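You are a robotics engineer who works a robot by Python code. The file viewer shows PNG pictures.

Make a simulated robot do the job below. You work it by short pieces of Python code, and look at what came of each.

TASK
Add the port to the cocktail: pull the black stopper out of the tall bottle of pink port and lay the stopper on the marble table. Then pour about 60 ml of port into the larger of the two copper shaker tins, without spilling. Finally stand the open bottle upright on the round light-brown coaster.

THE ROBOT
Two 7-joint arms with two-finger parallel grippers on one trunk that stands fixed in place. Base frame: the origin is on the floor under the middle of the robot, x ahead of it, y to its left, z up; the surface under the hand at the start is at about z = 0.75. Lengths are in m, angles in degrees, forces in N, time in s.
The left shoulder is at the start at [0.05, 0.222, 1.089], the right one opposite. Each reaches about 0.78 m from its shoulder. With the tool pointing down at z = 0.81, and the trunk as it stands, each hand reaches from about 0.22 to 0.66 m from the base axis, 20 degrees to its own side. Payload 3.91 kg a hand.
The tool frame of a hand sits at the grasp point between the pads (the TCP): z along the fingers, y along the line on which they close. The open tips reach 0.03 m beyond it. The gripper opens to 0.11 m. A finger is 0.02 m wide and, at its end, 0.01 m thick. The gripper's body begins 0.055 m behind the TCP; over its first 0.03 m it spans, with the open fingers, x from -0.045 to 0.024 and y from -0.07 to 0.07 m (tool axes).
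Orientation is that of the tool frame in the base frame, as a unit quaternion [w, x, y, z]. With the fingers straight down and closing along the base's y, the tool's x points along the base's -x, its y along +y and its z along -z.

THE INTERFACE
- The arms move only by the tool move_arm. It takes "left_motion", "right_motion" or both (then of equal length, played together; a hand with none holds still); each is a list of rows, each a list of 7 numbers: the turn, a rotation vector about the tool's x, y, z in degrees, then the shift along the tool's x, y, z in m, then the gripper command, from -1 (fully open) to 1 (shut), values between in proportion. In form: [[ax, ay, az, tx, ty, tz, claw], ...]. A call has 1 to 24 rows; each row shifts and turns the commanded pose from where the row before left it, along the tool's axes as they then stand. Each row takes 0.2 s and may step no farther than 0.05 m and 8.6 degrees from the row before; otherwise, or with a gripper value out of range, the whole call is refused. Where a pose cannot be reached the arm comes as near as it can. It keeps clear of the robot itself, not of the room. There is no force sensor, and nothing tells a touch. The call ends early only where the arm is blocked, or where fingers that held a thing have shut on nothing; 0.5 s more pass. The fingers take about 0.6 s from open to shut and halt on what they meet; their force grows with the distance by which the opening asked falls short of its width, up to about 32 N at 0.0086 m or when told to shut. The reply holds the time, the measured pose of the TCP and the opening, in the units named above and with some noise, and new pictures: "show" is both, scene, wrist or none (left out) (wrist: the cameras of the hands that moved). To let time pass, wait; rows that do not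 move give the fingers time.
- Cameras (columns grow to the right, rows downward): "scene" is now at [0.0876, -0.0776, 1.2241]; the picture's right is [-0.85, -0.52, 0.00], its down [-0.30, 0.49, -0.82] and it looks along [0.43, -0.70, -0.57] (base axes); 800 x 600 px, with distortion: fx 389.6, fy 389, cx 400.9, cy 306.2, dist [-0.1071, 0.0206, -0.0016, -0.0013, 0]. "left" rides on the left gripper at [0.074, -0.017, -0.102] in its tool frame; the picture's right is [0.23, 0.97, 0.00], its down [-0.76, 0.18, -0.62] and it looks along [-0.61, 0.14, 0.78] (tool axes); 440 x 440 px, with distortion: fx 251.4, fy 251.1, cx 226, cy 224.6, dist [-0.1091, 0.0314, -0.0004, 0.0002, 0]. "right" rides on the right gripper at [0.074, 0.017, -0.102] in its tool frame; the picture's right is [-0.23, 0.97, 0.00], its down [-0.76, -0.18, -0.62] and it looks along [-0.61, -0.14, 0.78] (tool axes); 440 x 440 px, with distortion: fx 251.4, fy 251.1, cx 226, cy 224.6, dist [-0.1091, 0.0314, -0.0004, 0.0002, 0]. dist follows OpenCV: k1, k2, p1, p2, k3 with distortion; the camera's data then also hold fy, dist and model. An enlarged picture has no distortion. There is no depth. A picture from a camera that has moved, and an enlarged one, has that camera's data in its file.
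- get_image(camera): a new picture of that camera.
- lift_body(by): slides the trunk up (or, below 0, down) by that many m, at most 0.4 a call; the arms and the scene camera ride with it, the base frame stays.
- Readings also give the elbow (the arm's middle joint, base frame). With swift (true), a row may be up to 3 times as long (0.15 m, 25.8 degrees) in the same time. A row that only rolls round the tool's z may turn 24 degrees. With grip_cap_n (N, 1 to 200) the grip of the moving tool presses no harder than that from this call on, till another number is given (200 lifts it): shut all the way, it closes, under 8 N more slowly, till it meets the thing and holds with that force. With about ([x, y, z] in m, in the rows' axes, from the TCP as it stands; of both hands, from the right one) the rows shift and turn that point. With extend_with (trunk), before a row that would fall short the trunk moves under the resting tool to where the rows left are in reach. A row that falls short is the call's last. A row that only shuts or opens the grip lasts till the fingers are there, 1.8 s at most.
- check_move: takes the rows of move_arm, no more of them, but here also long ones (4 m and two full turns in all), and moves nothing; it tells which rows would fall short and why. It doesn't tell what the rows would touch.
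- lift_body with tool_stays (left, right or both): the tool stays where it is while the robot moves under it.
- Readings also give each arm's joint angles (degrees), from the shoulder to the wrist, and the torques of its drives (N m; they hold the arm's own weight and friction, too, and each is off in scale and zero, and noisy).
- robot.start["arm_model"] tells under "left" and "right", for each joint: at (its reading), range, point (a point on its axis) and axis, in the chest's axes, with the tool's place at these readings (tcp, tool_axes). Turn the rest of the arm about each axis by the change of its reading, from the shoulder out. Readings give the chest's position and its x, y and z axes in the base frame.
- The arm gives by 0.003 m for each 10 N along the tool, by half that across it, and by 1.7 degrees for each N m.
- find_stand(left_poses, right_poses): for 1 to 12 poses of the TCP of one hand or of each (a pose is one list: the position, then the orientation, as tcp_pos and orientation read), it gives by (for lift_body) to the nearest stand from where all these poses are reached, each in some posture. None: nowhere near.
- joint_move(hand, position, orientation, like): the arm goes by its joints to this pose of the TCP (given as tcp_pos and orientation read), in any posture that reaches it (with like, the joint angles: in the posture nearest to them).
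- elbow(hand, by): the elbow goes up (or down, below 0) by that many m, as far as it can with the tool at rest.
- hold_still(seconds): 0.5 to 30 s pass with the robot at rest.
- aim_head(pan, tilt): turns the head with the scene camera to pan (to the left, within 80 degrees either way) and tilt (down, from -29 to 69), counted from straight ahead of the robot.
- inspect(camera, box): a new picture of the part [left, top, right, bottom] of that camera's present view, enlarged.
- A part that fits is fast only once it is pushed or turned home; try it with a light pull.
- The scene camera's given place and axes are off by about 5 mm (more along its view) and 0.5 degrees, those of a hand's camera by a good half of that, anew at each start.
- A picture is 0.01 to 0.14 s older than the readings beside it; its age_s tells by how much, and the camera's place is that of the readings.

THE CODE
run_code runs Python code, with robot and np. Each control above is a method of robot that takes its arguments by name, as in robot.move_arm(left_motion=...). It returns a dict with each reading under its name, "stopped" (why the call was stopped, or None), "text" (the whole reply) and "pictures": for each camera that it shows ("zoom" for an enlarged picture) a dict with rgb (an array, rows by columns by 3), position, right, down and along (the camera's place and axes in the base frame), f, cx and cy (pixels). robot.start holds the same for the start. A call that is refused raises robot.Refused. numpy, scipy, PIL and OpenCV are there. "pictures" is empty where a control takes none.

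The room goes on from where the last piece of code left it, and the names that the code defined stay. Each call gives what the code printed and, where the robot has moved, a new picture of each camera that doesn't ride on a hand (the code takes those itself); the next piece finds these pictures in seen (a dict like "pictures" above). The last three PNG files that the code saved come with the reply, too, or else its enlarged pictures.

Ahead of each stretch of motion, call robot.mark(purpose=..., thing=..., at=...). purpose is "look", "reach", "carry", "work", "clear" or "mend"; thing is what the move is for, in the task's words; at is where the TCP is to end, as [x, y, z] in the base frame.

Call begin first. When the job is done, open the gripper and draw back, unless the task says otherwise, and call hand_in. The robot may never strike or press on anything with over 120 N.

Request:
begin()

```text
The code runs in /workdir/runs/start0.
t: 0.0
left_tcp_pos: [0.3413, -0.0039, 1.2434]
left_orientation: [0.0, -0.001, 1.0, 0.0]
left_opening: 0.1101
left_joint angles: [134.5, 7.2, -81.5, 69.3, 130.1, -115.2, 74.9]
left_joint torques: [8.04, 3.23, 4.91, -1.41, -0.03, -0.16, -0.02]
left_elbow: [0.2597, 0.2388, 1.3002]
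right_tcp_pos: [0.2423, -0.323, 1.1514]
right_orientation: [0.001, 0.0, 1.0, 0.0]
right_opening: 0.1099
right_joint angles: [15.7, 117.3, 26.1, 118.7, -43.5, 109.3, -140.2]
right_joint torques: [2.53, 8.3, 4.0, -1.85, -0.01, 0.04, -0.04]
right_elbow: [0.0297, -0.4838, 1.2334]
trunk travel left (down, up): [-0.331, 0.152]
chest position: [0.0006, -0.0002, 1.0884]
chest axes: [[1.0, 0.0, 0.0], [0.0, 1.0, 0.0], [0.0, 0.0, 1.0]]
head pan, tilt: [-58.5, 35.0]
at 0 s; pictures: scene
```

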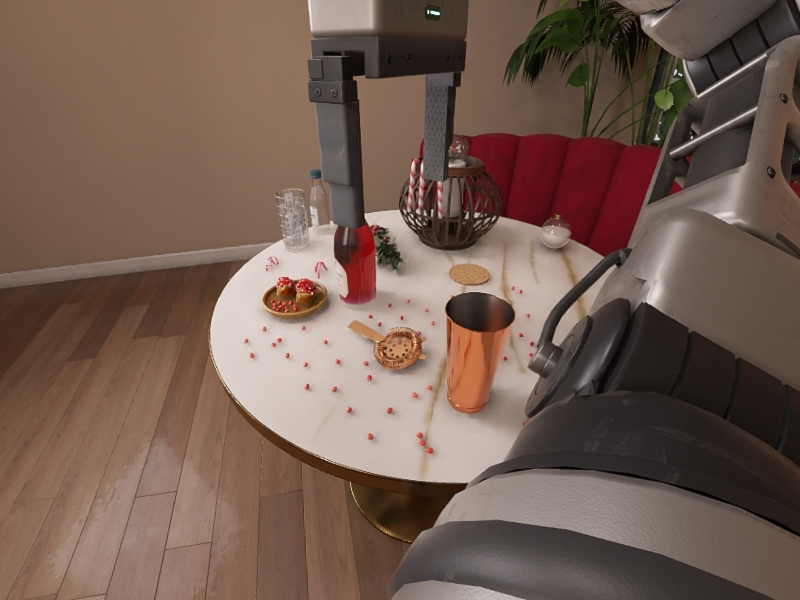

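```python
import json
s=robot.start
for k,v in s.items():
    if k not in('pictures','text'): print(k,v)
print({k:{a:b for a,b in v.items() if a!='rgb'} for k,v in s['pictures'].items()})
from PIL import Image
for c in ['left','right']:
    r=robot.get_image(camera=c)
    p=r['pictures'][c]
    print({a:b for a,b in p.items() if a!='rgb'})
    Image.fromarray(p['rgb']).resize((880,880)).save(f'{c}0.png')
    globals()[c+'0']=p
```

```text
stopped None
t 0.0
left_tcp_pos [0.3413, -0.0039, 1.2434]
left_orientation [0.0, -0.001, 1.0, 0.0]
left_opening 0.1101
left_joint angles [134.5, 7.2, -81.5, 69.3, 130.1, -115.2, 74.9]
left_joint torques [8.04, 3.23, 4.91, -1.41, -0.03, -0.16, -0.02]
left_elbow [0.2597, 0.2388, 1.3002]
right_tcp_pos [0.2423, -0.323, 1.1514]
right_orientation [0.001, 0.0, 1.0, 0.0]
right_opening 0.1099
right_joint angles [15.7, 117.3, 26.1, 118.7, -43.5, 109.3, -140.2]
right_joint torques [2.53, 8.3, 4.0, -1.85, -0.01, 0.04, -0.04]
right_elbow [0.0297, -0.4838, 1.2334]
trunk travel left (down, up) [-0.331, 0.152]
chest position [0.0006, -0.0002, 1.0884]
chest axes [[1.0, 0.0, 0.0], [0.0, 1.0, 0.0], [0.0, 0.0, 1.0]]
head pan, tilt [-58.5, 35.0]
arm_model {'left': {'at': [134.49, 7.2, -81.5, 69.35, 130.09, -115.17, 74.93], 'range': [[-66.0, 170.0], [-23.0, 147.0], [-147.0, 147.0], [2.0, 144.0], [-164.0, 164.0], [-115.0, 115.0], [-172.0, 172.0]], 'point': [[0.05, 0.1578, 0.0], [0.05, 0.2222, 0.0], [0.1132, 0.2334, 0.0621], [0.2603, 0.2399, 0.2108], [0.2954, 0.1686, 0.2616], [0.3415, -0.0025, 0.3449], [0.3415, -0.0025, 0.2899]], 'axis': [[0.0, -1.0, 0.0], [-0.7008, 0.0, 0.7133], [-0.7077, -0.1254, -0.6953], [0.7063, -0.1467, -0.6925], [-0.2354, 0.8739, -0.4252], [-0.9656, -0.2601, 0.0001], [0.0001, 0.0, 1.0]], 'slides': [False, False, False, False, False, False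, False], 'tcp': [0.3414, -0.0025, 0.1549], 'tool_axes': [[-1.0, 0.0, 0.0001], [0.0, 1.0, 0.0], [-0.0001, 0.0, -1.0]]}, 'right': {'at': [15.71, 117.29, 26.07, 118.71, -43.51, 109.31, -140.25], 'range': [[-66.0, 170.0], [-23.0, 147.0], [-147.0, 147.0], [2.0, 144.0], [-164.0, 164.0], [-115.0, 115.0], [-172.0, 172.0]], 'point': [[0.05, -0.1578, 0.0], [0.05, -0.2222, 0.0], [0.0389, -0.3016, 0.0394], [0.0282, -0.4827, 0.1437], [0.1002, -0.4407, 0.1879], [0.2423, -0.3225, 0.2527], [0.2423, -0.3225, 0.1977]], 'axis': [[0.0, -1.0, 0.0], [-0.9627, 0.0, -0.2707], [-0.1241, -0.8887, 0.4413], [-0.6391, 0.4118, 0.6496], [0.7253, 0.6036, 0.331], [-0.6397, 0.7687, -0.0001], [0.0003, 0.0001, -1.0]], 'slides': [False, False, False, False, False, False, False], 'tcp': [0.2423, -0.3225, 0.0627], 'tool_axes': [[-1.0, -0.0002, -0.0003], [-0.0002, 1.0, 0.0001], [0.0003, 0.0001, -1.0]]}}
{'scene': {'position': array([ 0.0876, -0.0776,  1.2241]), 'right': array([-0.8523, -0.5231,  0.    ]), 'down': array([-0.3001,  0.489 , -0.819 ]), 'along': array([ 0.4284, -0.698 , -0.5737]), 'f': 389.6, 'cx': 400.9, 'cy': 306.2, 'fy': 389.0, 'dist': array([-0.1071,  0.0206, -0.0016, -0.0013,  0.    ]), 'model': 'radial', 'age_s': 0.111}, 'right': {'position': array([ 0.1688, -0.3053,  1.2548]), 'right': array([ 2.274e-01,  9.738e-01, -5.000e-04]), 'down': array([ 0.7616, -0.1775,  0.6234]), 'along': array([ 0.6069, -0.1421, -0.7819]), 'f': 251.4, 'cx': 226.0, 'cy': 224.6, 'fy': 251.1, 'dist': array([-0.1091,  0.0314, -0.0004,  0.0002,  0.    ]), 'model': 'radial', 'age_s': 0.12}, 'left': {'position': array([ 0.2682, -0.0205,  1.3466]), 'right': array([-2.278e-01,  9.737e-01, -3.000e-04]), 'down': array([0.7616, 0.1783, 0.623 ]), 'along': array([ 0.6067,  0.1416, -0.7822]), 'f': 251.4, 'cx': 226.0, 'cy': 224.6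, 'fy': 251.1, 'dist': array([-0.1091,  0.0314, -0.0004,  0.0002,  0.    ]), 'model': 'radial', 'age_s': 0.105}}
{'position': array([ 0.2682, -0.0205,  1.3466]), 'right': array([-2.278e-01,  9.737e-01, -3.000e-04]), 'down': array([0.7616, 0.1783, 0.623 ]), 'along': array([ 0.6067,  0.1416, -0.7822]), 'f': 251.4, 'cx': 226.0, 'cy': 224.6, 'fy': 251.1, 'dist': array([-0.1091,  0.0314, -0.0004,  0.0002,  0.    ]), 'model': 'radial', 'age_s': 0.105}
{'position': array([ 0.1688, -0.3053,  1.2548]), 'right': array([ 2.274e-01,  9.738e-01, -5.000e-04]), 'down': array([ 0.7616, -0.1775,  0.6234]), 'along': array([ 0.6069, -0.1421, -0.7819]), 'f': 251.4, 'cx': 226.0, 'cy': 224.6, 'fy': 251.1, 'dist': array([-0.1091,  0.0314, -0.0004,  0.0002,  0.    ]), 'model': 'radial', 'age_s': 0.12}
at 0 s; pictures: left0.png, right0.png
```

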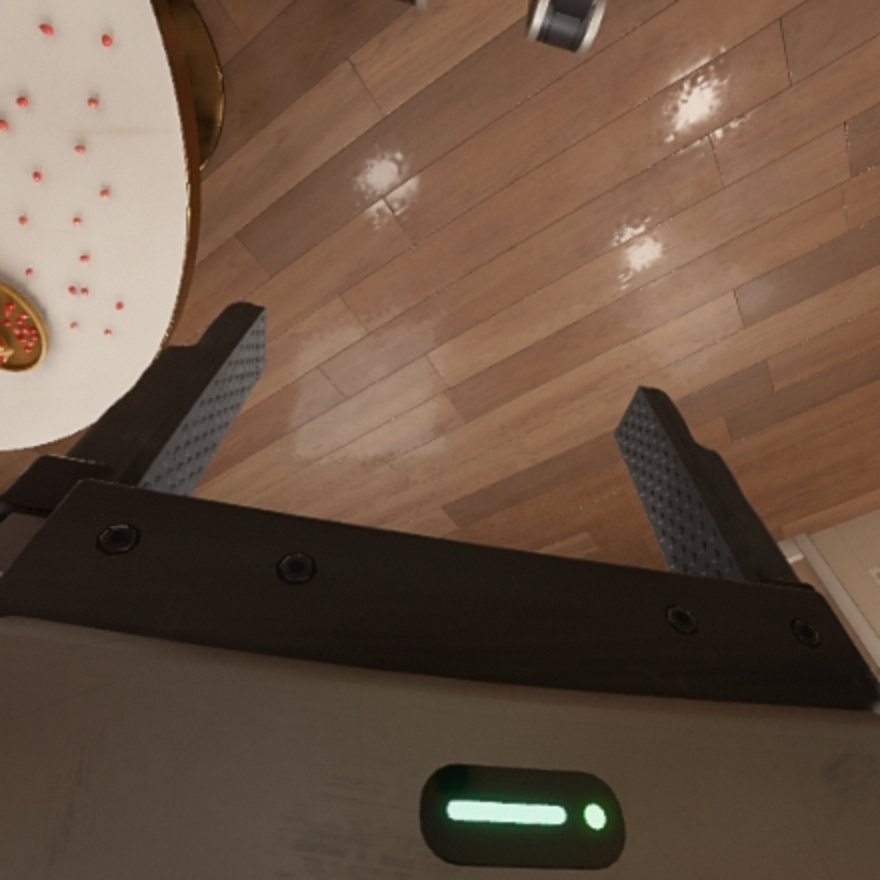

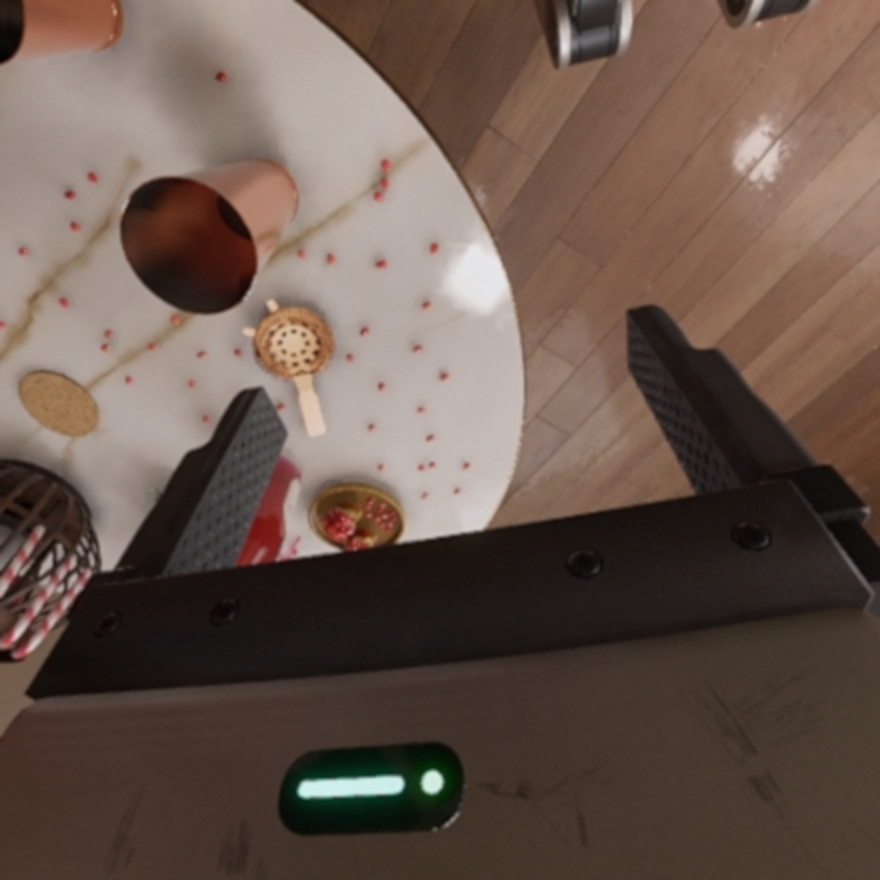

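```python
import cv2
from scipy.spatial.transform import Rotation as Rot
def ray(p,u,v):
    K=np.array([[p['f'],0,p['cx']],[0,p.get('fy',p['f']),p['cy']],[0,0,1]])
    d=p.get('dist',None)
    d=np.zeros(5) if d is None else np.array(d)
    n=cv2.undistortPointsIter(np.array([[[u,v]]],float),K,d,None,None,(3,100,1e-9))[0,0]
    r=n[0]*np.array(p['right'])+n[1]*np.array(p['down'])+np.array(p['along'])
    return np.array(p['position']),r/np.linalg.norm(r)
def onz(p,u,v,z):
    o,r=ray(p,u,v); return o+r*(z-o[2])/r[2]
def proj(p,X):
    X=np.atleast_2d(X)-np.array(p['position'])
    c=np.stack([X@np.array(p['right']),X@np.array(p['down']),X@np.array(p['along'])],1)
    K=np.array([[p['f'],0,p['cx']],[0,p.get('fy',p['f']),p['cy']],[0,0,1]])
    d=p.get('dist',None)
    d=np.zeros(5) if d is None else np.array(d)
    return cv2.projectPoints(c,np.zeros(3),np.zeros(3),K,d)[0][:,0]
def tri(*obs):
    A=np.zeros((3,3));b=np.zeros(3);rs=[]
    for p,u,v in obs:
        o,r=ray(p,u,v);M=np.eye(3)-np.outer(r,r);A+=M;b+=M@o;rs.append((o,M))
    X=np.linalg.solve(A,b)
    return X,[np.linalg.norm(M@(X-o)) for o,M in rs]
np.set_printoptions(precision=4,suppress=True,linewidth=150)
sc0=s['pictures']['scene']
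def zoom(cam,box,name):
    r=robot.inspect(camera=cam,box=box);p=r['pictures']['zoom']
    Image.fromarray(p['rgb']).save(name+'.png');print(name,p['rgb'].shape,{a:b for a,b in p.items() if a!='rgb'})
    return p
z1=zoom('scene',[240,150,440,350],'z1')
z2=zoom('scene',[380,240,580,440],'z2')
z3=zoom('right',[0,0,240,240],'z3')
for n,(u,v) in dict(bottle=(358,298),coaster=(469,274),tin=(468,402),strainer=(400,349),tray=(295,300)).items(): print(n,onz(sc0,u,v,.75))
print(tri((sc0,469,274),(right0,30,201.5)))
```

```text
z1 (602, 800, 3) {'position': array([ 0.0876, -0.0776,  1.2241]), 'right': array([-0.8523, -0.5231,  0.    ]), 'down': array([-0.3001,  0.489 , -0.819 ]), 'along': array([ 0.4284, -0.698 , -0.5737]), 'f': 1135.6, 'cx': 584.0, 'cy': 470.7, 'age_s': 0.111}
z2 (602, 800, 3) {'position': array([ 0.0876, -0.0776,  1.2241]), 'right': array([-0.8523, -0.5231,  0.    ]), 'down': array([-0.3001,  0.489 , -0.819 ]), 'along': array([ 0.4284, -0.698 , -0.5737]), 'f': 1129.4, 'cx': 160.5, 'cy': 196.9, 'age_s': 0.111}
z3 (440, 440, 3) {'position': array([ 0.1688, -0.3053,  1.2548]), 'right': array([ 0.2274,  0.9738, -0.0005]), 'down': array([ 0.7616, -0.1775,  0.6234]), 'along': array([ 0.6069, -0.1421, -0.7819]), 'f': 418.3, 'cx': 414.6, 'cy': 411.9, 'age_s': 0.12}
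bottle [ 0.538 -0.632  0.75 ]
coaster [ 0.3723 -0.8562  0.75  ]
tin [ 0.2126 -0.4844  0.75  ]
strainer [ 0.3713 -0.5366  0.75  ]
tray [ 0.6512 -0.5534  0.75  ]
(array([ 0.3814, -0.8819,  0.7344]), [np.float64(0.00032537511316507793), np.float64(0.0003253751131650348)])
at 0 s; pictures: z1.png, z2.png, z3.png
```

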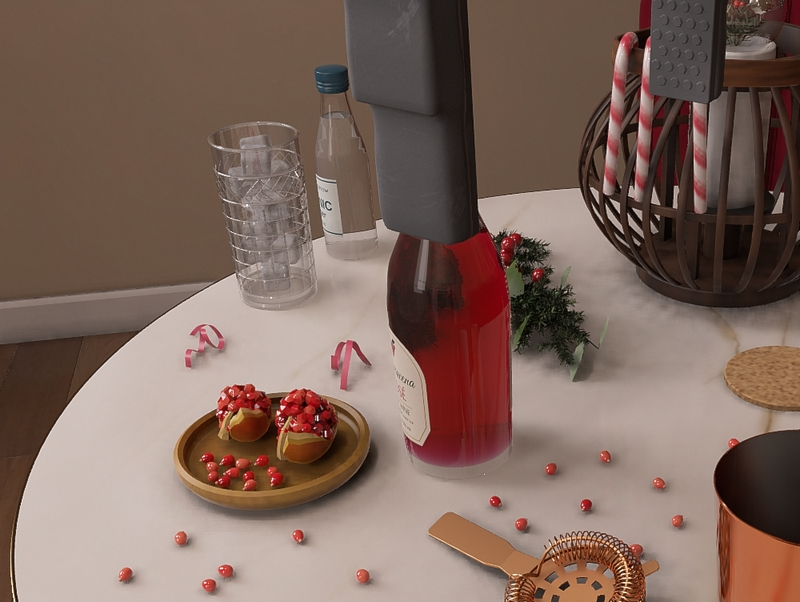

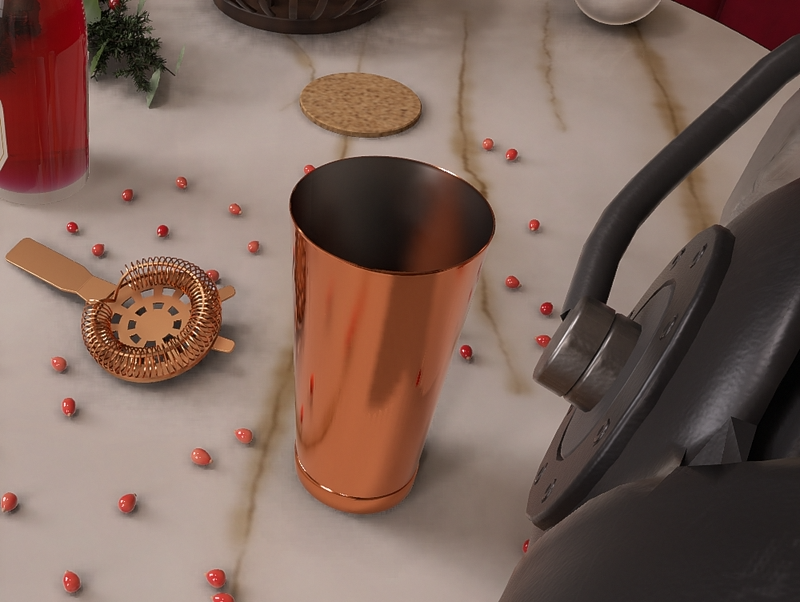

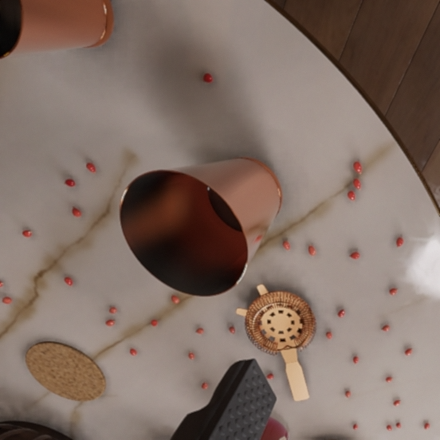

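```python
for a,b in [((420,436),(351,196)),((422,443),(356,184)),((430,450),(357,167)),((370.5,437),(399,242)),((390,411),(355,255)),((349.5,411),(393,291))]:
    print(tri((sc0,*a),(z3,*b)))
for a,b in [((488,145),(1,285)),((512,154),(7,300)),((534,225),(27,233)),((512,283),(76,212)),((546,308),(70,182)),((543,341),(91,167)),((243,436),(286,245)),((201,457),(311,250)),((127,503),(355,255)),((71,581),(399,242))]:
    print(tri((z2,*a),(z3,*b)))
z4=zoom('right',[0,0,100,100],'z4')
z5=zoom('left',[0,0,150,230],'z5')
```

```text
(array([ 0.2525, -0.3994,  0.7335]), [np.float64(0.0009937805844387993), np.float64(0.0009937805844390311)])
(array([ 0.2429, -0.3898,  0.7342]), [np.float64(0.00024278796457038573), np.float64(0.00024278796457038513)])
(array([ 0.2267, -0.3833,  0.7371]), [np.float64(0.0007067481921703187), np.float64(0.0007067481921704734)])
(array([ 0.3139, -0.3589,  0.7341]), [np.float64(0.00035588120516800797), np.float64(0.0003558812051680759)])
(array([ 0.3158, -0.4151,  0.7355]), [np.float64(0.0007089932926752775), np.float64(0.0007089932926751981)])
(array([ 0.371 , -0.3818,  0.7345]), [np.float64(0.0006047485145942792), np.float64(0.0006047485145944665)])
(array([ 0.2513, -0.8375,  0.7598]), [np.float64(0.006321887545091487), np.float64(0.006321887545091549)])
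(array([ 0.2637, -0.9114,  0.7072]), [np.float64(0.010461669516110666), np.float64(0.010461669516110685)])
(array([ 0.2034, -0.7889,  0.7318]), [np.float64(0.0006216802097309517), np.float64(0.00062168020973091)])
(array([ 0.1969, -0.7161,  0.7306]), [np.float64(0.0005393332991839589), np.float64(0.0005393332991838164)])
(array([ 0.1688, -0.6977,  0.7342]), [np.float64(0.0004484367239567907), np.float64(0.0004484367239568005)])
(array([ 0.1615, -0.6657,  0.7331]), [np.float64(0.0005302989850211005), np.float64(0.0005302989850211235)])
(array([ 0.2864, -0.4928,  0.7338]), [np.float64(0.00023726619309185024), np.float64(0.00023726619309172615)])
(array([ 0.2986, -0.4652,  0.735 ]), [np.float64(0.00013685950132837635), np.float64(0.0001368595013284312)])
(array([ 0.3161, -0.4148,  0.7362]), [np.float64(0.00018572495228077343), np.float64(0.00018572495228065433)])
(array([ 0.3137, -0.3587,  0.7353]), [np.float64(0.00019240903140882218), np.float64(0.00019240903140887086)])
z4 (440, 440, 3) {'position': array([ 0.1688, -0.3053,  1.2548]), 'right': array([ 0.2274,  0.9738, -0.0005]), 'down': array([ 0.7616, -0.1775,  0.6234]), 'along': array([ 0.6069, -0.1421, -0.7819]), 'f': 947.6, 'cx': 940.2, 'cy': 934.3, 'age_s': 0.12}
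z5 (440, 440, 3) {'position': array([ 0.2682, -0.0205,  1.3466]), 'right': array([-0.2278,  0.9737, -0.0003]), 'down': array([0.7616, 0.1783, 0.623 ]), 'along': array([ 0.6067,  0.1416, -0.7822]), 'f': 436.1, 'cx': 434.9, 'cy': 429.5, 'age_s': 0.105}
at 0 s; pictures: z4.png, z5.png
```

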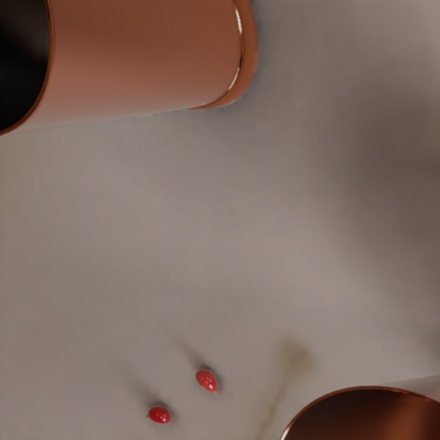

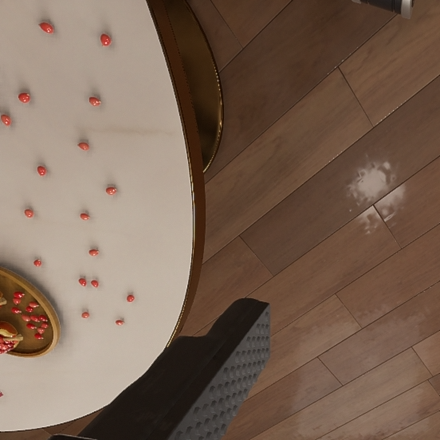

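```python
def seeds(p,amin=4,amax=500):
    im=p['rgb'].astype(float)
    m=((im[...,0]>1.55*im[...,1])&(im[...,0]>1.5*im[...,2])&(im[...,0]>80)).astype(np.uint8)
    m=cv2.morphologyEx(m,cv2.MORPH_CLOSE,np.ones((3,3),np.uint8))
    n,l,st,c=cv2.connectedComponentsWithStats(m)
    out=[]
    for i in range(1,n):
        x,y,w,h,a=st[i]
        if amin<=a<=amax and .5<w/h<2 and a>.5*w*h:
            ring=im[max(y-4,0):y+h+4,max(x-4,0):x+w+4]
            b=np.concatenate([ring[0],ring[-1],ring[:,0],ring[:,-1]])
            md=np.median(b,0)
            if md[2]>80 and md[0]<1.35*md[2]: out.append(c[i])
    return np.array(out)
z6=zoom('scene',[220,300,450,470],'z6')
z7=zoom('right',[120,60,300,260],'z7')
S={}
for n,p in dict(z6=z6,z7=z7,z5=z5).items():
    c=seeds(p);S[n]=(c,np.array([onz(p,*x,.742) for x in c]));print(n,len(c))
M=[]
for i,X in enumerate(S['z6'][1]):
    d7=np.linalg.norm(S['z7'][1]-X,axis=1);d5=np.linalg.norm(S['z5'][1]-X,axis=1)
    if d7.min()<.016 and d5.min()<.016:
        a=(z6,*S['z6'][0][i]);b=(z7,*S['z7'][0][d7.argmin()]);c=(z5,*S['z5'][0][d5.argmin()])
        M.append((a,b,c))
        print(tri(a,b)[0],tri(a,c)[0],tri(b,c)[0],np.round(tri(a,b,c)[1],4))
```

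```text
z6 (602, 800, 3) {'position': array([ 0.0876, -0.0776,  1.2241]), 'right': array([-0.8523, -0.5231,  0.    ]), 'down': array([-0.3001,  0.489 , -0.819 ]), 'along': array([ 0.4284, -0.698 , -0.5737]), 'f': 1303.9, 'cx': 631.3, 'cy': 23.9, 'age_s': 0.111}
z7 (440, 440, 3) {'position': array([ 0.1688, -0.3053,  1.2548]), 'right': array([ 0.2274,  0.9738, -0.0005]), 'down': array([ 0.7616, -0.1775,  0.6234]), 'along': array([ 0.6069, -0.1421, -0.7819]), 'f': 523.2, 'cx': 256.1, 'cy': 364.5, 'age_s': 0.12}
z6 28
z7 24
z5 17
[ 0.5797 -0.5016  0.7358] [ 0.5798 -0.5032  0.7381] [ 0.5755 -0.5005  0.7431] [0.0023 0.0017 0.0034]
[ 0.647  -0.4576  0.7348] [ 0.6455 -0.4584  0.7385] [ 0.6414 -0.4568  0.7427] [0.0025 0.0016 0.0035]
[ 0.5935 -0.4478  0.7361] [ 0.5932 -0.449   0.739 ] [ 0.5894 -0.4475  0.7429] [0.0023 0.0018 0.0033]
[ 0.647  -0.4105  0.7362] [ 0.6451 -0.4109  0.7406] [ 0.6419 -0.4106  0.7432] [0.0025 0.0018 0.0033]
[ 0.5129 -0.4914  0.7362] [ 0.5136 -0.494   0.7373] [ 0.5091 -0.4898  0.7446] [0.0023 0.0014 0.0034]
[ 0.5919 -0.4317  0.7364] [ 0.5918 -0.4332  0.739 ] [ 0.5877 -0.4315  0.7434] [0.0023 0.0017 0.0034]
[ 0.6045 -0.3873  0.7358] [ 0.6027 -0.3878  0.7403] [ 0.5996 -0.3875  0.7432] [0.0025 0.0017 0.0033]
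[ 0.5459 -0.4225  0.7375] [ 0.546  -0.4241  0.7396] [ 0.5422 -0.4223  0.7445] [0.0022 0.0016 0.0032]
[ 0.4574 -0.4606  0.7364] [ 0.4582 -0.4633  0.7372] [ 0.4542 -0.4593  0.745 ] [0.0022 0.0012 0.0032]
[ 0.4112 -0.4842  0.7363] [ 0.4126 -0.4882  0.7355] [ 0.4086 -0.4823  0.7454] [0.0022 0.0012 0.0033]
[ 0.5008 -0.423   0.7369] [ 0.5007 -0.4246  0.7391] [ 0.497  -0.4223  0.7451] [0.0023 0.0013 0.0032]
[ 0.3839 -0.4563  0.7378] [ 0.3854 -0.4602  0.7367] [ 0.3819 -0.4548  0.7464] [0.0021 0.0012 0.0032]
[ 0.4617 -0.3834  0.7374] [ 0.4606 -0.3841  0.741 ] [ 0.4579 -0.3832  0.7457] [0.0024 0.0011 0.003 ]
[ 0.4196 -0.4048  0.7356] [ 0.419  -0.4061  0.7384] [ 0.4162 -0.404   0.7448] [0.0024 0.0009 0.003 ]
[ 0.3703 -0.3815  0.7374] [ 0.3705 -0.3838  0.7386] [ 0.3678 -0.3809  0.747 ] [0.0024 0.0009 0.0031]
[ 0.3162 -0.415   0.736 ] [ 0.3165 -0.4178  0.7365] [ 0.3144 -0.4133  0.747 ] [0.0024 0.0007 0.0031]
[ 0.3129 -0.358   0.7361] [ 0.3127 -0.3603  0.7376] [ 0.311  -0.3574  0.7472] [0.0025 0.0006 0.0031]
at 0 s; pictures: z6.png, z7.png
```

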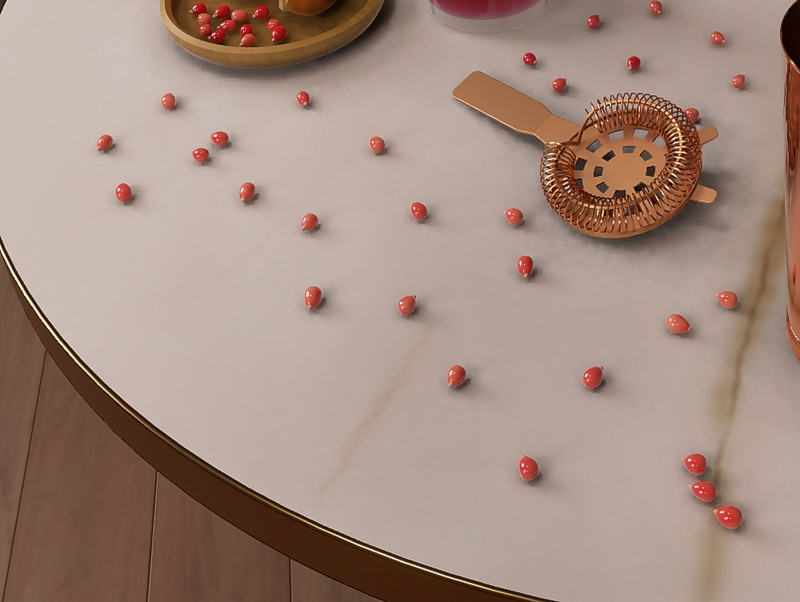

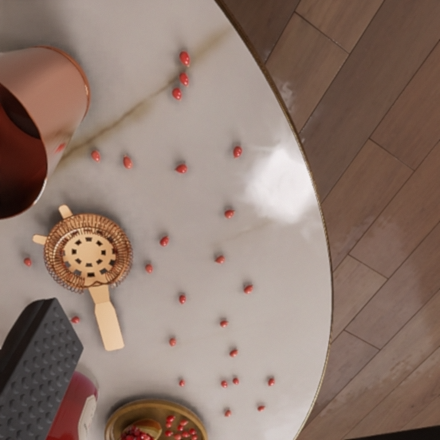

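```python
robot.mark(purpose='look',thing='tall bottle of pink port and its black stopper',at=[0.2423,-0.323,1.1514])
r=robot.aim_head(pan=-78,tilt=30)
sc1=r['pictures']['scene'];print({a:b for a,b in sc1.items() if a!='rgb'})
print(proj(sc1,[[.55,-.647,.737],[.55,-.647,1.05]]))
u=proj(sc1,[[.55,-.647,.9]])[0]
z8=zoom('scene',[int(u[0]-130),int(u[1]-110),int(u[0]+130),int(u[1]+100)],'z8')
```

```text
{'position': array([ 0.0596, -0.0914,  1.232 ]), 'right': array([-0.9777, -0.2099,  0.    ]), 'down': array([-0.1053,  0.4904, -0.8651]), 'along': array([ 0.1816, -0.8459, -0.5015]), 'f': 389.6, 'cx': 400.9, 'cy': 306.2, 'fy': 389.0, 'dist': array([-0.1071,  0.0206, -0.0016, -0.0013,  0.    ]), 'model': 'radial', 'age_s': 0.112}
[[229.474  355.1477]
 [190.9771 209.7821]]
z8 (602, 800, 3) {'position': array([ 0.0596, -0.0914,  1.232 ]), 'right': array([-0.9777, -0.2099,  0.    ]), 'down': array([-0.1053,  0.4904, -0.8651]), 'along': array([ 0.1816, -0.8459, -0.5015]), 'f': 1029.6, 'cx': 939.8, 'cy': 372.1, 'age_s': 0.112}
at 1 s; pictures: scene, z8.png
```

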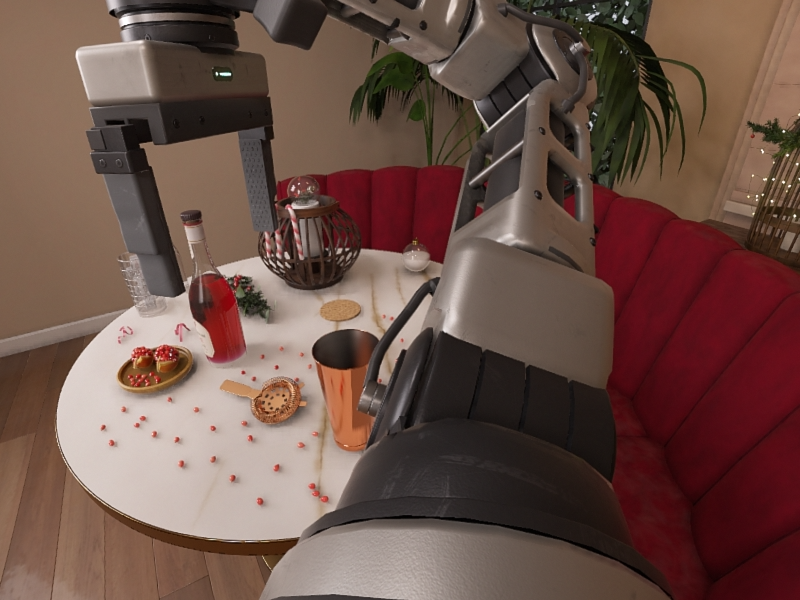

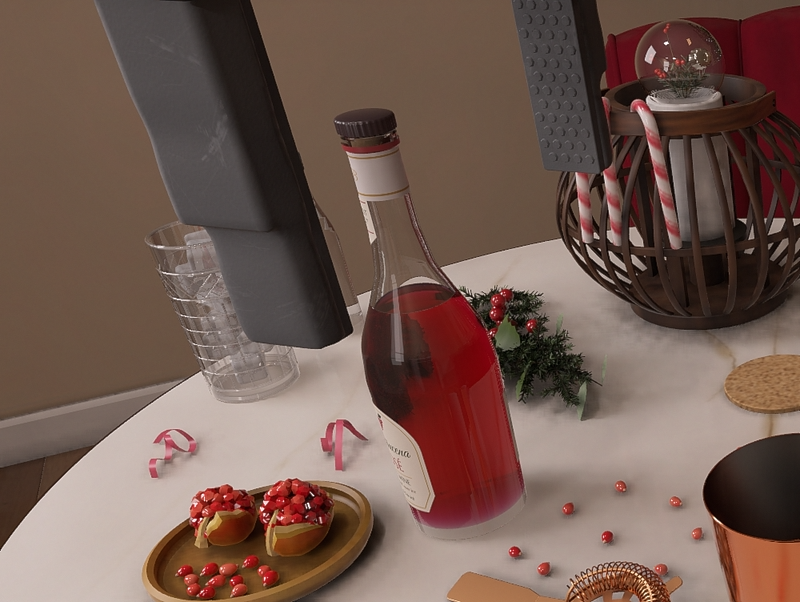

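```python
from scipy.optimize import least_squares
zt=0.737
za=zoom('scene',[150,200,260,290],'za')
zb=zoom('scene',[160,270,290,375],'zb')
def rect(p,c,zr,w=0.06,sc=4000,grid=0.01):
    d=np.array([c[0]-p['position'][0],c[1]-p['position'][1],0]);d/=np.linalg.norm(d)
    e=np.array([d[1],-d[0],0])
    us=np.arange(-w,w,1/sc);zs=np.arange(zr[1],zr[0],-1/sc)
    U,Z=np.meshgrid(us,zs)
    X=np.array([c[0],c[1],0])+U[...,None]*e+Z[...,None]*np.array([0,0,1])
    uv=proj(p,X.reshape(-1,3)).reshape(*U.shape,2).astype(np.float32)
    im=cv2.remap(p['rgb'],uv[...,0],uv[...,1],cv2.INTER_CUBIC).copy()
    for z in np.arange(np.ceil(zr[0]/grid)*grid,zr[1],grid):
        y=int(round((zr[1]-z)*sc));cv2.line(im,(0,y),(15,y),(0,255,0),1);cv2.putText(im,'%.2f'%z,(17,y+4),0,.4,(0,255,0),1)
    return im
def fitcirc(p,pts,z):
    P=np.array([onz(p,u,v,z)[:2] for u,v in pts])
    f=least_squares(lambda x:np.linalg.norm(P-x[:2],axis=1)-x[2],[*P.mean(0),.04])
    return f.x,np.abs(f.fun).max()
print(fitcirc(z8,[(414,520),(428,535),(455,541),(490,536),(515,521),(527,500)],zt))
print(fitcirc(z1,[(406,456),(420,471),(455,479),(490,473),(512,455)],zt))
rimA=[(290,203),(305,174),(340,158),(380,155),(430,165),(470,185),(495,222),(480,252),(440,273),(400,276),(350,265),(310,240)]
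rimB=[(120,210),(128,185),(157,170),(195,177),(230,205),(248,250),(238,283),(205,296),(165,285),(135,256)]
for z in (.89,.90,.91,.92,.93): print(z,fitcirc(z2,rimA,z),fitcirc(z3,rimB,z))
print('base',fitcirc(z2,[(298,475),(315,500),(355,515),(395,506),(414,484)],zt))
print('coaster',fitcirc(z2,[(300,98),(320,78),(355,72),(395,81),(421,104),(405,126),(365,133),(325,123)],zt+.005))
```

```text
za (602, 800, 3) {'position': array([ 0.0596, -0.0914,  1.232 ]), 'right': array([-0.9777, -0.2099,  0.    ]), 'down': array([-0.1053,  0.4904, -0.8651]), 'along': array([ 0.1816, -0.8459, -0.5015]), 'f': 2462.6, 'cx': 1684.1, 'cy': 704.7, 'age_s': 0.112}
zb (602, 800, 3) {'position': array([ 0.0596, -0.0914,  1.232 ]), 'right': array([-0.9777, -0.2099,  0.    ]), 'down': array([-0.1053,  0.4904, -0.8651]), 'along': array([ 0.1816, -0.8459, -0.5015]), 'f': 2134.8, 'cx': 1395.3, 'cy': 205.3, 'age_s': 0.112}
(array([ 0.5504, -0.6427,  0.0409]), np.float64(0.0018268709921521534))
(array([ 0.5486, -0.6467,  0.0417]), np.float64(0.00042304148701616945))
0.89 (array([ 0.2314, -0.5347,  0.0515]), np.float64(0.001545542353720425)) (array([ 0.2274, -0.5162,  0.0509]), np.float64(0.0006575464003283349))
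0.9 (array([ 0.2271, -0.521 ,  0.0499]), np.float64(0.0014992824811408886)) (array([ 0.2258, -0.5104,  0.0495]), np.float64(0.00063952155383009))
0.91 (array([ 0.2228, -0.5073,  0.0484]), np.float64(0.0014530226085224252)) (array([ 0.2242, -0.5046,  0.0481]), np.float64(0.0006214967072699848))
0.92 (array([ 0.2185, -0.4937,  0.0468]), np.float64(0.001406762735916077)) (array([ 0.2226, -0.4988,  0.0467]), np.float64(0.0006034718607078882))
0.93 (array([ 0.2142, -0.48  ,  0.0453]), np.float64(0.0013605028632229163)) (array([ 0.221 , -0.493 ,  0.0453]), np.float64(0.0005854470141356469))
base (array([ 0.2204, -0.5015,  0.0329]), np.float64(0.0006250422036222503))
coaster (array([ 0.3771, -0.873 ,  0.0504]), np.float64(0.0010954719427991588))
at 1 s; pictures: za.png, zb.png
```

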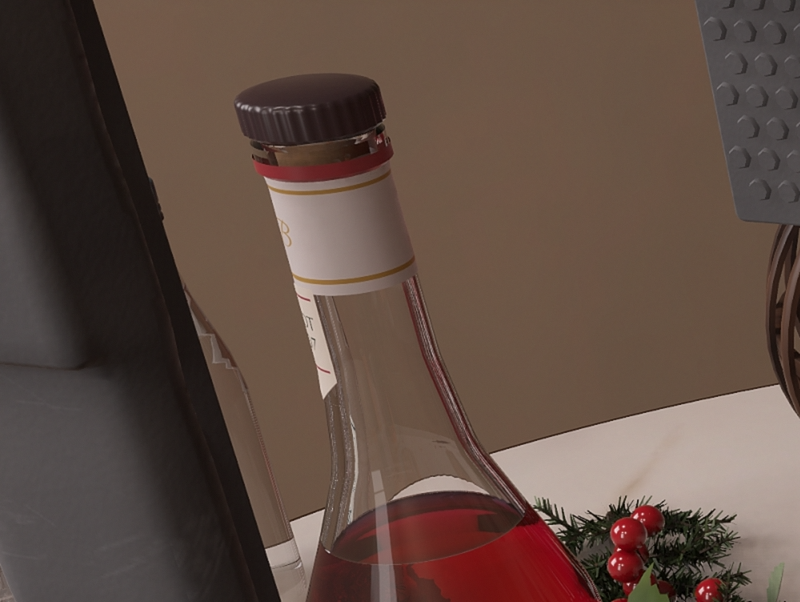

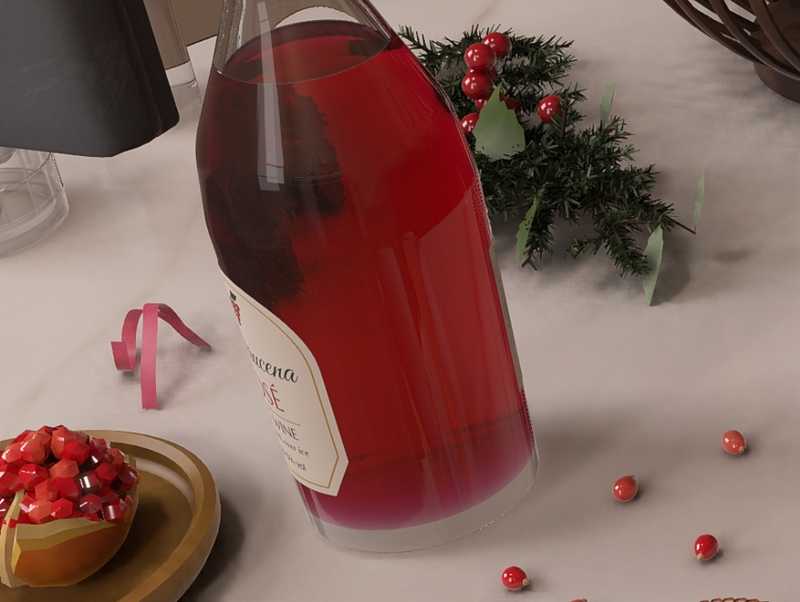

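```python
B=np.array([0.5504,-0.6437])
im1=rect(z8,B,(0.71,1.07),w=.06,sc=3000)
im2=rect(za,B,(0.89,1.07),w=.045,sc=6000)
h=min(im1.shape[0],im2.shape[0])
Image.fromarray(np.hstack([im1[:h],im2[:h]])).save('rect.png')
# second tin
for z in (.85,.86,.87,.88,.89,.91): print(z,fitcirc(z4,[(48,2),(51,30),(49,70),(40,100),(22,122),(2,134)],z))
print(fitcirc(z4,[(253,2),(258,30),(257,60),(248,88),(232,104),(212,110)],zt+.002))
print('cap top',[fitcirc(za,[(237,98),(262,82),(305,73),(350,73),(377,84),(350,100),(305,108),(262,107)],z)[0] for z in (1.03,1.04,1.05)])
print('liquid',[fitcirc(za,[(327,547),(360,516),(440,491),(490,494),(524,512),(490,546),(440,561),(390,565),(350,561)],z)[0] for z in (.91,.92,.93)])
print('table',fitcirc(sc0,[(210,335),(222,290),(270,246),(232,392),(290,443),(360,471),(440,484),(520,219),(590,250)],zt))
for n,(u,v) in dict(lantern=(450,240),greens1=(398,272),greens2=(385,250),tray=(295,302),strainer=(400,351),handle=(352,324),glass=(296,246),bauble=(555,243),ribbon=(320,273)).items(): print(n,onz(sc0,u,v,zt))
```

```text
0.85 (array([ 0.0408, -0.6023,  0.0471]), np.float64(0.00013105039222068016))
0.86 (array([ 0.0439, -0.5949,  0.046 ]), np.float64(0.0001278129810812073))
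0.87 (array([ 0.0471, -0.5876,  0.0448]), np.float64(0.00012457557024958543))
0.88 (array([ 0.0503, -0.5803,  0.0436]), np.float64(0.00012133815907013762))
0.89 (array([ 0.0534, -0.5729,  0.0425]), np.float64(0.00011810074832193512))
0.91 (array([ 0.0597, -0.5583,  0.0402]), np.float64(0.00011162592628169432))
(array([ 0.0451, -0.5874,  0.0344]), np.float64(0.00018446700921134762))
cap top [array([ 0.5931, -0.6935,  0.0187]), array([ 0.5667, -0.6637,  0.0177]), array([ 0.5403, -0.6339,  0.0168])]
liquid [array([ 0.5638, -0.659 ,  0.0259]), array([ 0.5481, -0.6413,  0.0251]), array([ 0.5325, -0.6237,  0.0243])]
table (array([ 0.4286, -0.7888,  0.5036]), np.float64(0.009404934623960082))
lantern [ 0.5051 -1.0297  0.737 ]
greens1 [ 0.5353 -0.7933  0.737 ]
greens2 [ 0.6298 -0.8774  0.737 ]
tray [ 0.6609 -0.5606  0.737 ]
strainer [ 0.3761 -0.5444  0.737 ]
handle [ 0.5034 -0.5635  0.737 ]
glass [ 0.8596 -0.7682  0.737 ]
bauble [ 0.2363 -1.1784  0.737 ]
ribbon [ 0.6988 -0.6878  0.737 ]
at 1 s; pictures: rect.png
```

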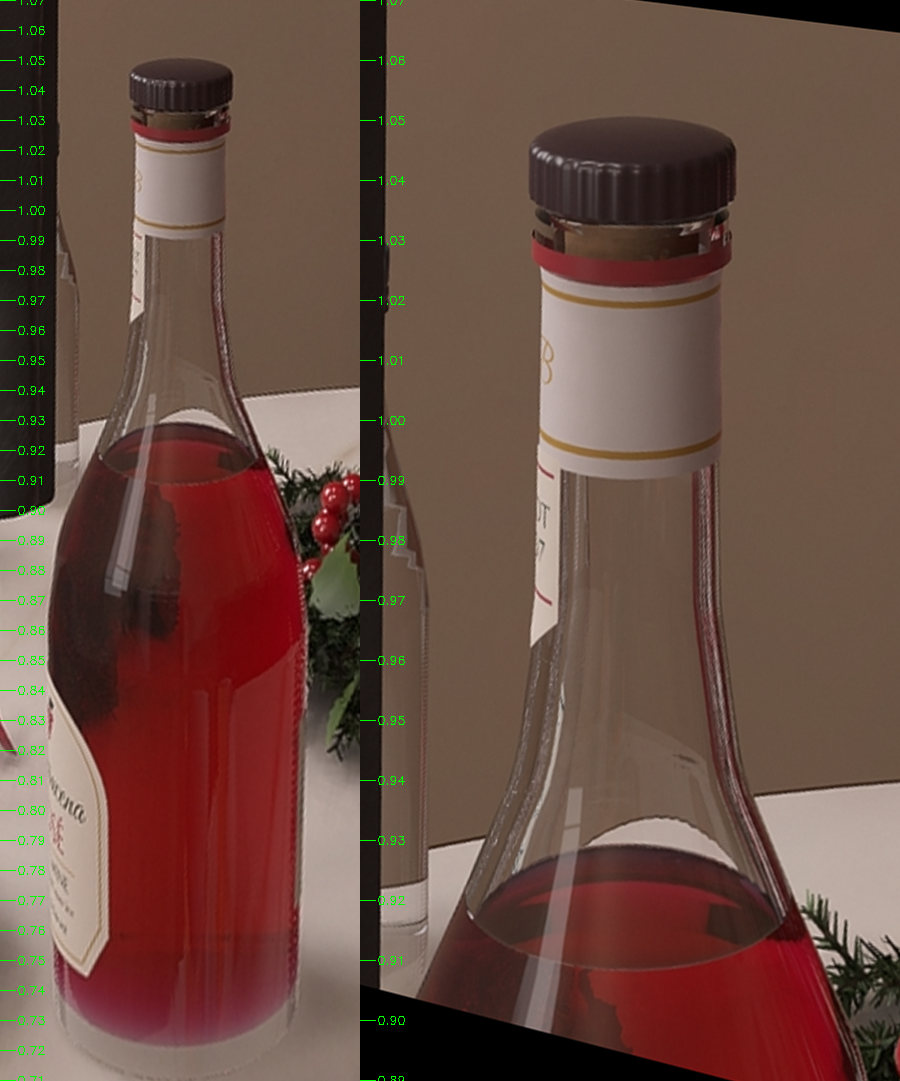

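```python
AM=s['arm_model']['right']
q0=np.array(AM['at']);PT=np.array(AM['point']);AX=np.array(AM['axis']);AX/=np.linalg.norm(AX,axis=1)[:,None];RG=np.array(AM['range'])
def fk(q,cz=1.0884):
    R=np.eye(3);t=np.zeros(3);ps=[];ax=[]
    for i in range(7):
        ps.append(R@PT[i]+t);ax.append(R@AX[i])
        Ri=Rot.from_rotvec(AX[i]*np.radians(q[i]-q0[i])).as_matrix()
        t=t+R@(PT[i]-Ri@PT[i]);R=R@Ri
    c=np.array([0.0006,-0.0002,cz])
    return R@np.array(AM['tcp'])+t+c,R@np.array(AM['tool_axes']).T,np.array(ps)+c,np.array(ax)
def ik(q,p,R,cz=1.0884,n=30,k0=0.0):
    q=np.array(q,float)
    for it in range(n):
        pp,RR,ps,ax=fk(q,cz)
        e=np.r_[p-pp,.3*Rot.from_matrix(R@RR.T).as_rotvec()]
        if np.linalg.norm(e)<2e-5 and it>0:break
        J=np.vstack([np.cross(ax,pp-ps).T,.3*ax.T])
        Jp=J.T@np.linalg.inv(J@J.T+1e-5*np.eye(6))
        dq=Jp@e
        if k0 and it==0:
            x=(q-RG.mean(1))/(RG[:,1]-RG[:,0])*2
            dq+=(np.eye(7)-Jp@J)@(-k0*x**3)
        dq*=min(1,.2/np.abs(dq).max())
        q=np.clip(q+np.degrees(dq),RG[:,0],RG[:,1])
    return q,np.linalg.norm(e)
def ori(az,pitch,up=True):
    a,p=np.radians([az,pitch]);h=np.array([np.cos(a),np.sin(a),0]);Z=np.array([0,0,1.])
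    z=np.cos(p)*h-np.sin(p)*Z;x=np.sin(p)*h+np.cos(p)*Z
    if not up:x=-x
    return np.stack([x,np.cross(z,x),z],1)
def q2R(q):return Rot.from_quat([q[1],q[2],q[3],q[0]]).as_matrix()
def R2q(R):
    x=Rot.from_matrix(R).as_quat();return [x[3],x[0],x[1],x[2]]
def sim(q,keys,cz=1.0884,n=20,k0=.05):
    p,R=fk(q,cz)[:2]
    for nm,p1,R1 in keys:
        rv=Rot.from_matrix(R.T@R1).as_rotvec();em=0
        for t in np.linspace(0,1,n+1)[1:]:
            q,e=ik(q,p+(np.array(p1)-p)*t,R@Rot.from_rotvec(rv*t).as_matrix(),cz,k0=k0);em=max(em,e)
        f=fk(q,cz);print(nm,np.round(q),'err %.4f'%em,'elb',f[2][3],'wr',f[2][5],'turn %.0f'%np.degrees(np.linalg.norm(rv)))
        p,R=np.array(p1),R1
    return q
T=np.array([0.222,-0.501]);C=np.array([0.377,-0.873])
def tiltR(az,th):
    d=np.array([np.cos(np.radians(az)),np.sin(np.radians(az)),0]);return Rot.from_rotvec(np.cross([0,0,1],d)*np.radians(th)).as_matrix()
print('max reach',max(np.linalg.norm(fk([0,0,0,a,0,0,0])[2][5]-fk([0,0,0,a,0,0,0])[2][1]) for a in range(2,30)))
for up in (True,False):
    print('up',up)
    Rt=tiltR(-175,80)
    keys=[('cap',[*B,1.047],ori(-42,0,up)),('lay',[.42,-.44,.77],ori(-42,75,up)),('body',[*B,.85],ori(-42,25,up)),
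      ('pour',np.r_[T,.955]-Rt[:,2]*.19,Rt@ori(-85,25,up)),('upr',[.42,-.6,.92],ori(-70,25,up)),('coaster',[*(C+[-.005,.009]),.86],ori(-63,25,up))]
    sim(q0,keys)
```

```text
max reach 0.5870632888206084
up True
cap [ -50.  147.  -30.   85. -164.   50. -172.] err 0.2012 elb [ 0.2492 -0.393   1.2313] wr [ 0.374  -0.538   1.0149] turn 151
lay [ -58.  147.  -18.  102. -164.   -4. -172.] err 0.1553 elb [ 0.2696 -0.3897  1.2024] wr [ 0.3442 -0.443   0.9286] turn 75
body [ -66.  145.  -16.   69. -164.   28. -172.] err 0.1215 elb [ 0.2778 -0.3982  1.1686] wr [ 0.431  -0.5282  0.9612] turn 50
pour [ -55.  140.    2.  122. -153.   99. -118.] err 0.0861 elb [ 0.2503 -0.4128  1.2017] wr [ 0.3147 -0.32    0.9359] turn 89
upr [ -52.  147.  -27.  108. -131.   44. -172.] err 0.1939 elb [ 0.2537 -0.3922  1.2258] wr [ 0.3085 -0.463   0.9513] turn 81
coaster [ -66.  113.   -4.   41. -164.    9. -172.] err 0.2259 elb [ 0.1655 -0.4961  1.1178] wr [ 0.3093 -0.7128  0.9921] turn 7
up False
cap [  32.   70.  -21.   85. -164.   45. -105.] err 0.1361 elb [ 0.1228 -0.5     1.0065] wr [ 0.4078 -0.5063  1.0522] turn 97
lay [  43.   75.  -60.  101. -119.   71. -109.] err 0.1086 elb [ 0.1218 -0.5053  1.026 ] wr [ 0.3835 -0.4071  0.9535] turn 75
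body [  49.   69.  -64.   68. -164.   37.  -95.] err 0.0251 elb [ 0.1486 -0.4945  1.0155] wr [ 0.4225 -0.5282  0.9305] turn 50
pour [ 113.   66. -147.  122. -164.  107.   34.] err 0.1226 elb [ 0.1762 -0.4907  1.1235] wr [ 0.3257 -0.3097  0.9554] turn 89
upr [ 120.   83. -139.  105. -158.   82.  -71.] err 0.0612 elb [ 0.1016 -0.5161  1.1   ] wr [ 0.3611 -0.4382  1.0003] turn 81
coaster [  82.   77. -127.   39. -152.   15.  -74.] err 0.0000 elb [ 0.1286 -0.5094  1.0653] wr [ 0.2939 -0.7106  0.9403] turn 7
at 1 s; pictures: none, as the robot has not moved
```

```python
# zero-configuration geometry for analytic IK
_p,_R,_ps,_ax=fk(np.zeros(7),0);print(_p,_R,_ps,_ax,sep='\n')
```

```text
[ 0.0505 -0.2223 -0.7757]
[[-1.  0. -0.]
 [ 0.  1.  0.]
 [ 0.  0. -1.]]
[[ 0.0506 -0.158   0.    ]
 [ 0.0506 -0.2224  0.    ]
 [ 0.0506 -0.2224 -0.0893]
 [ 0.0705 -0.2224 -0.2976]
 [ 0.0505 -0.2224 -0.3898]
 [ 0.0505 -0.2223 -0.5857]
 [ 0.0506 -0.2223 -0.6407]]
[[ 0.     -1.      0.    ]
 [-1.      0.      0.0001]
 [-0.0001  0.0001 -1.    ]
 [ 0.0001 -1.     -0.0001]
 [-0.0001  0.     -1.    ]
 [ 0.0001 -1.     -0.    ]
 [-0.      0.     -1.    ]]
at 1 s; pictures: none, as the robot has not moved
```

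```python
U0=np.array([.02,0,-.2976]);F0=np.array([-.02,0,-.2881])
def Ry(a):return Rot.from_rotvec([0,a,0]).as_matrix()
def frame(a,b):
    a=a/np.linalg.norm(a);b=b-a*(a@b);b/=np.linalg.norm(b);return np.stack([a,b,np.cross(a,b)],1)
_q4=np.radians(np.linspace(7.9,144,500));_d=np.array([np.linalg.norm(U0+Ry(-a)@F0) for a in _q4])
wrap=lambda a:(a+180)%360-180
def aik(p,R,sw,cz=1.0884):
    # sw: 0 elbow down, 90 out to the right, 180 up
    Sh=np.array([.0506,-.2224,cz]);W=np.array(p)-.19*R[:,2]-Sh;d=np.linalg.norm(W)
    if d>_d[0] or d<_d[-1]:return []
    q4=np.interp(-d,-_d,_q4);w0=U0+Ry(-q4)@F0
    n=W/d;dn=np.array([0,0,-1.]);dn=dn-n*(n@dn);dn/=np.linalg.norm(dn);rt=np.cross(dn,n)
    e=np.cos(np.radians(sw))*dn+np.sin(np.radians(sw))*rt
    R3=frame(W,e)@frame(w0,U0).T
    a=-Rot.from_matrix(R3).as_euler('YXZ',degrees=True)
    Rw=(R3@Ry(-q4)).T@R@np.diag([-1,1,-1.])
    b=-Rot.from_matrix(Rw).as_euler('ZYZ',degrees=True)
    out=[]
    for aa in (a,np.array([a[0]+180,180-a[1],a[2]+180])):
        for bb in (b,np.array([b[0]+180,-b[1],b[2]+180])):
            q=wrap(np.r_[aa,np.degrees(q4),bb])
            if np.all(q>=RG[:,0]) and np.all(q<=RG[:,1]):out.append((q,Sh+R3@U0))
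    return out
def swivel(p,R,E,cz):
    Sh=np.array([.0506,-.2224,cz]);W=np.array(p)-.19*R[:,2]-Sh;n=W/np.linalg.norm(W)
    dn=np.array([0,0,-1.]);dn=dn-n*(n@dn);dn/=np.linalg.norm(dn);rt=np.cross(dn,n);e=np.array(E)-Sh
    return np.degrees(np.arctan2(e@rt,e@dn))
p0=np.array(s['right_tcp_pos']);R0=q2R(s['right_orientation'])
print(swivel(p0,R0,s['right_elbow'],1.0884))
def listsol(nm,p,R,cz=1.0884,sws=(30,60,90,120,150)):
    print(nm)
    for sw in sws:
        o=aik(p,R,sw,cz)
        if o:print('  ',sw,o[0][1].round(2),*[q.round().astype(int) for q,_ in o])
listsol('start',p0,R0)
for up in (True,False):
    print('UP',up)
    keys=[('cap',[*B,1.047],ori(-42,0,up)),('lay',[.42,-.44,.77],ori(-42,75,up)),('body',[*B,.85],ori(-42,25,up)),
      ('pour',np.r_[T,.955]-Rt[:,2]*.19,Rt@ori(-85,25,up)),('upr',[.42,-.6,.92],ori(-70,25,up)),('coaster',[*(C+[-.005,.009]),.86],ori(-63,25,up))]
    for k in keys:listsol(*k,sws=(60,90,120))
```

```text
93.73967209317506
start
   90 [ 0.04 -0.49  1.22] [  13  114   31  119  136 -112   42] [  13  114   31  119  -44  112 -138]
   120 [-0.03 -0.42  1.3 ] [ 25 139   4 119 146 -95  22] [  25  139    4  119  -34   95 -158]
UP True
cap
   60 [ 0.13 -0.49  0.98] [  27   64  -10   83   -9  -42 -114]
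   90 [ 0.12 -0.51  1.07] [ 68  79 -72  83  -7 -45 -85]
   120 [ 0.14 -0.5   1.16] [-44 111  19  83  -4 -47 -57]
lay
   60 [ 0.1  -0.46  0.92] [  10   54   -9  101   43  -91 -125] [  10   54   -9  101 -137   91   55]
   90 [ 0.12 -0.5   1.02] [  38   74  -54  101   60  -72 -110] [  38   74  -54  101 -120   72   70]
   120 [ 0.16 -0.5   1.12] [ 113   69 -146  101   74  -51 -100] [ 113   69 -146  101 -106   51   80]
body
   60 [ 0.14 -0.46  0.94] [  25   55  -14   68    7  -40 -125]
   90 [ 0.15 -0.49  1.01] [ 45  68 -57  68  11 -38 -98]
   120 [ 0.18 -0.49  1.08] [  90   68 -125   68   13  -34  -70]
pour
   60 [ 0.06 -0.45  0.9 ] [ -3  52 -10 122 -35 -92 -19] [ -3  52 -10 122 145  92 161]
   90 [ 0.1  -0.5   1.01] [  27   74  -52  122  -18 -104    5]
upr
   60 [ 0.08 -0.48  0.94] [   4   58    3  105   -3  -89 -107]
   90 [ 0.09 -0.52  1.04] [ 20  81 -31 105  14 -86 -83]
   120 [ 0.12 -0.51  1.15] [-38 108   9 105  29 -77 -61] [ -38  108    9  105 -151   77  119]
coaster
   60 [ 0.11 -0.49  0.97] [  18   65    4   39   20  -26 -139] [  18   65    4   39 -160   26   41]
   90 [ 0.1  -0.51  1.01] [  24   74  -30   39   27  -22 -116] [  24   74  -30   39 -153   22   64]
   120 [ 0.12 -0.51  1.05] [ 63  79 -96  39  30 -17 -89] [  63   79  -96   39 -150   17   91]
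UP False
cap
   60 [ 0.13 -0.49  0.98] [ 27  64 -10  83  -9 -42  66]
   90 [ 0.12 -0.51  1.07] [ 68  79 -72  83  -7 -45  95]
   120 [ 0.14 -0.5   1.16] [-44 111  19  83  -4 -47 123]
lay
   60 [ 0.1  -0.46  0.92] [ 10  54  -9 101  43 -91  55] [  10   54   -9  101 -137   91 -125]
   90 [ 0.12 -0.5   1.02] [ 38  74 -54 101  60 -72  70] [  38   74  -54  101 -120   72 -110]
   120 [ 0.16 -0.5   1.12] [ 113   69 -146  101   74  -51   80] [ 113   69 -146  101 -106   51 -100]
body
   60 [ 0.14 -0.46  0.94] [ 25  55 -14  68   7 -40  55]
   90 [ 0.15 -0.49  1.01] [ 45  68 -57  68  11 -38  82]
   120 [ 0.18 -0.49  1.08] [  90   68 -125   68   13  -34  110]
pour
   60 [ 0.06 -0.45  0.9 ] [ -3  52 -10 122 -35 -92 161] [ -3  52 -10 122 145  92 -19]
   90 [ 0.1  -0.5   1.01] [ 27  74 -52 122 162 104   5]
upr
   60 [ 0.08 -0.48  0.94] [  4  58   3 105  -3 -89  73]
   90 [ 0.09 -0.52  1.04] [ 20  81 -31 105  14 -86  97]
   120 [ 0.12 -0.51  1.15] [-38 108   9 105  29 -77 119] [ -38  108    9  105 -151   77  -61]
coaster
   60 [ 0.11 -0.49  0.97] [ 18  65   4  39  20 -26  41] [  18   65    4   39 -160   26 -139]
   90 [ 0.1  -0.51  1.01] [ 24  74 -30  39  27 -22  64] [  24   74  -30   39 -153   22 -116]
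   120 [ 0.12 -0.51  1.05] [ 63  79 -96  39  30 -17  91] [  63   79  -96   39 -150   17  -89]
at 1 s; pictures: none, as the robot has not moved
```

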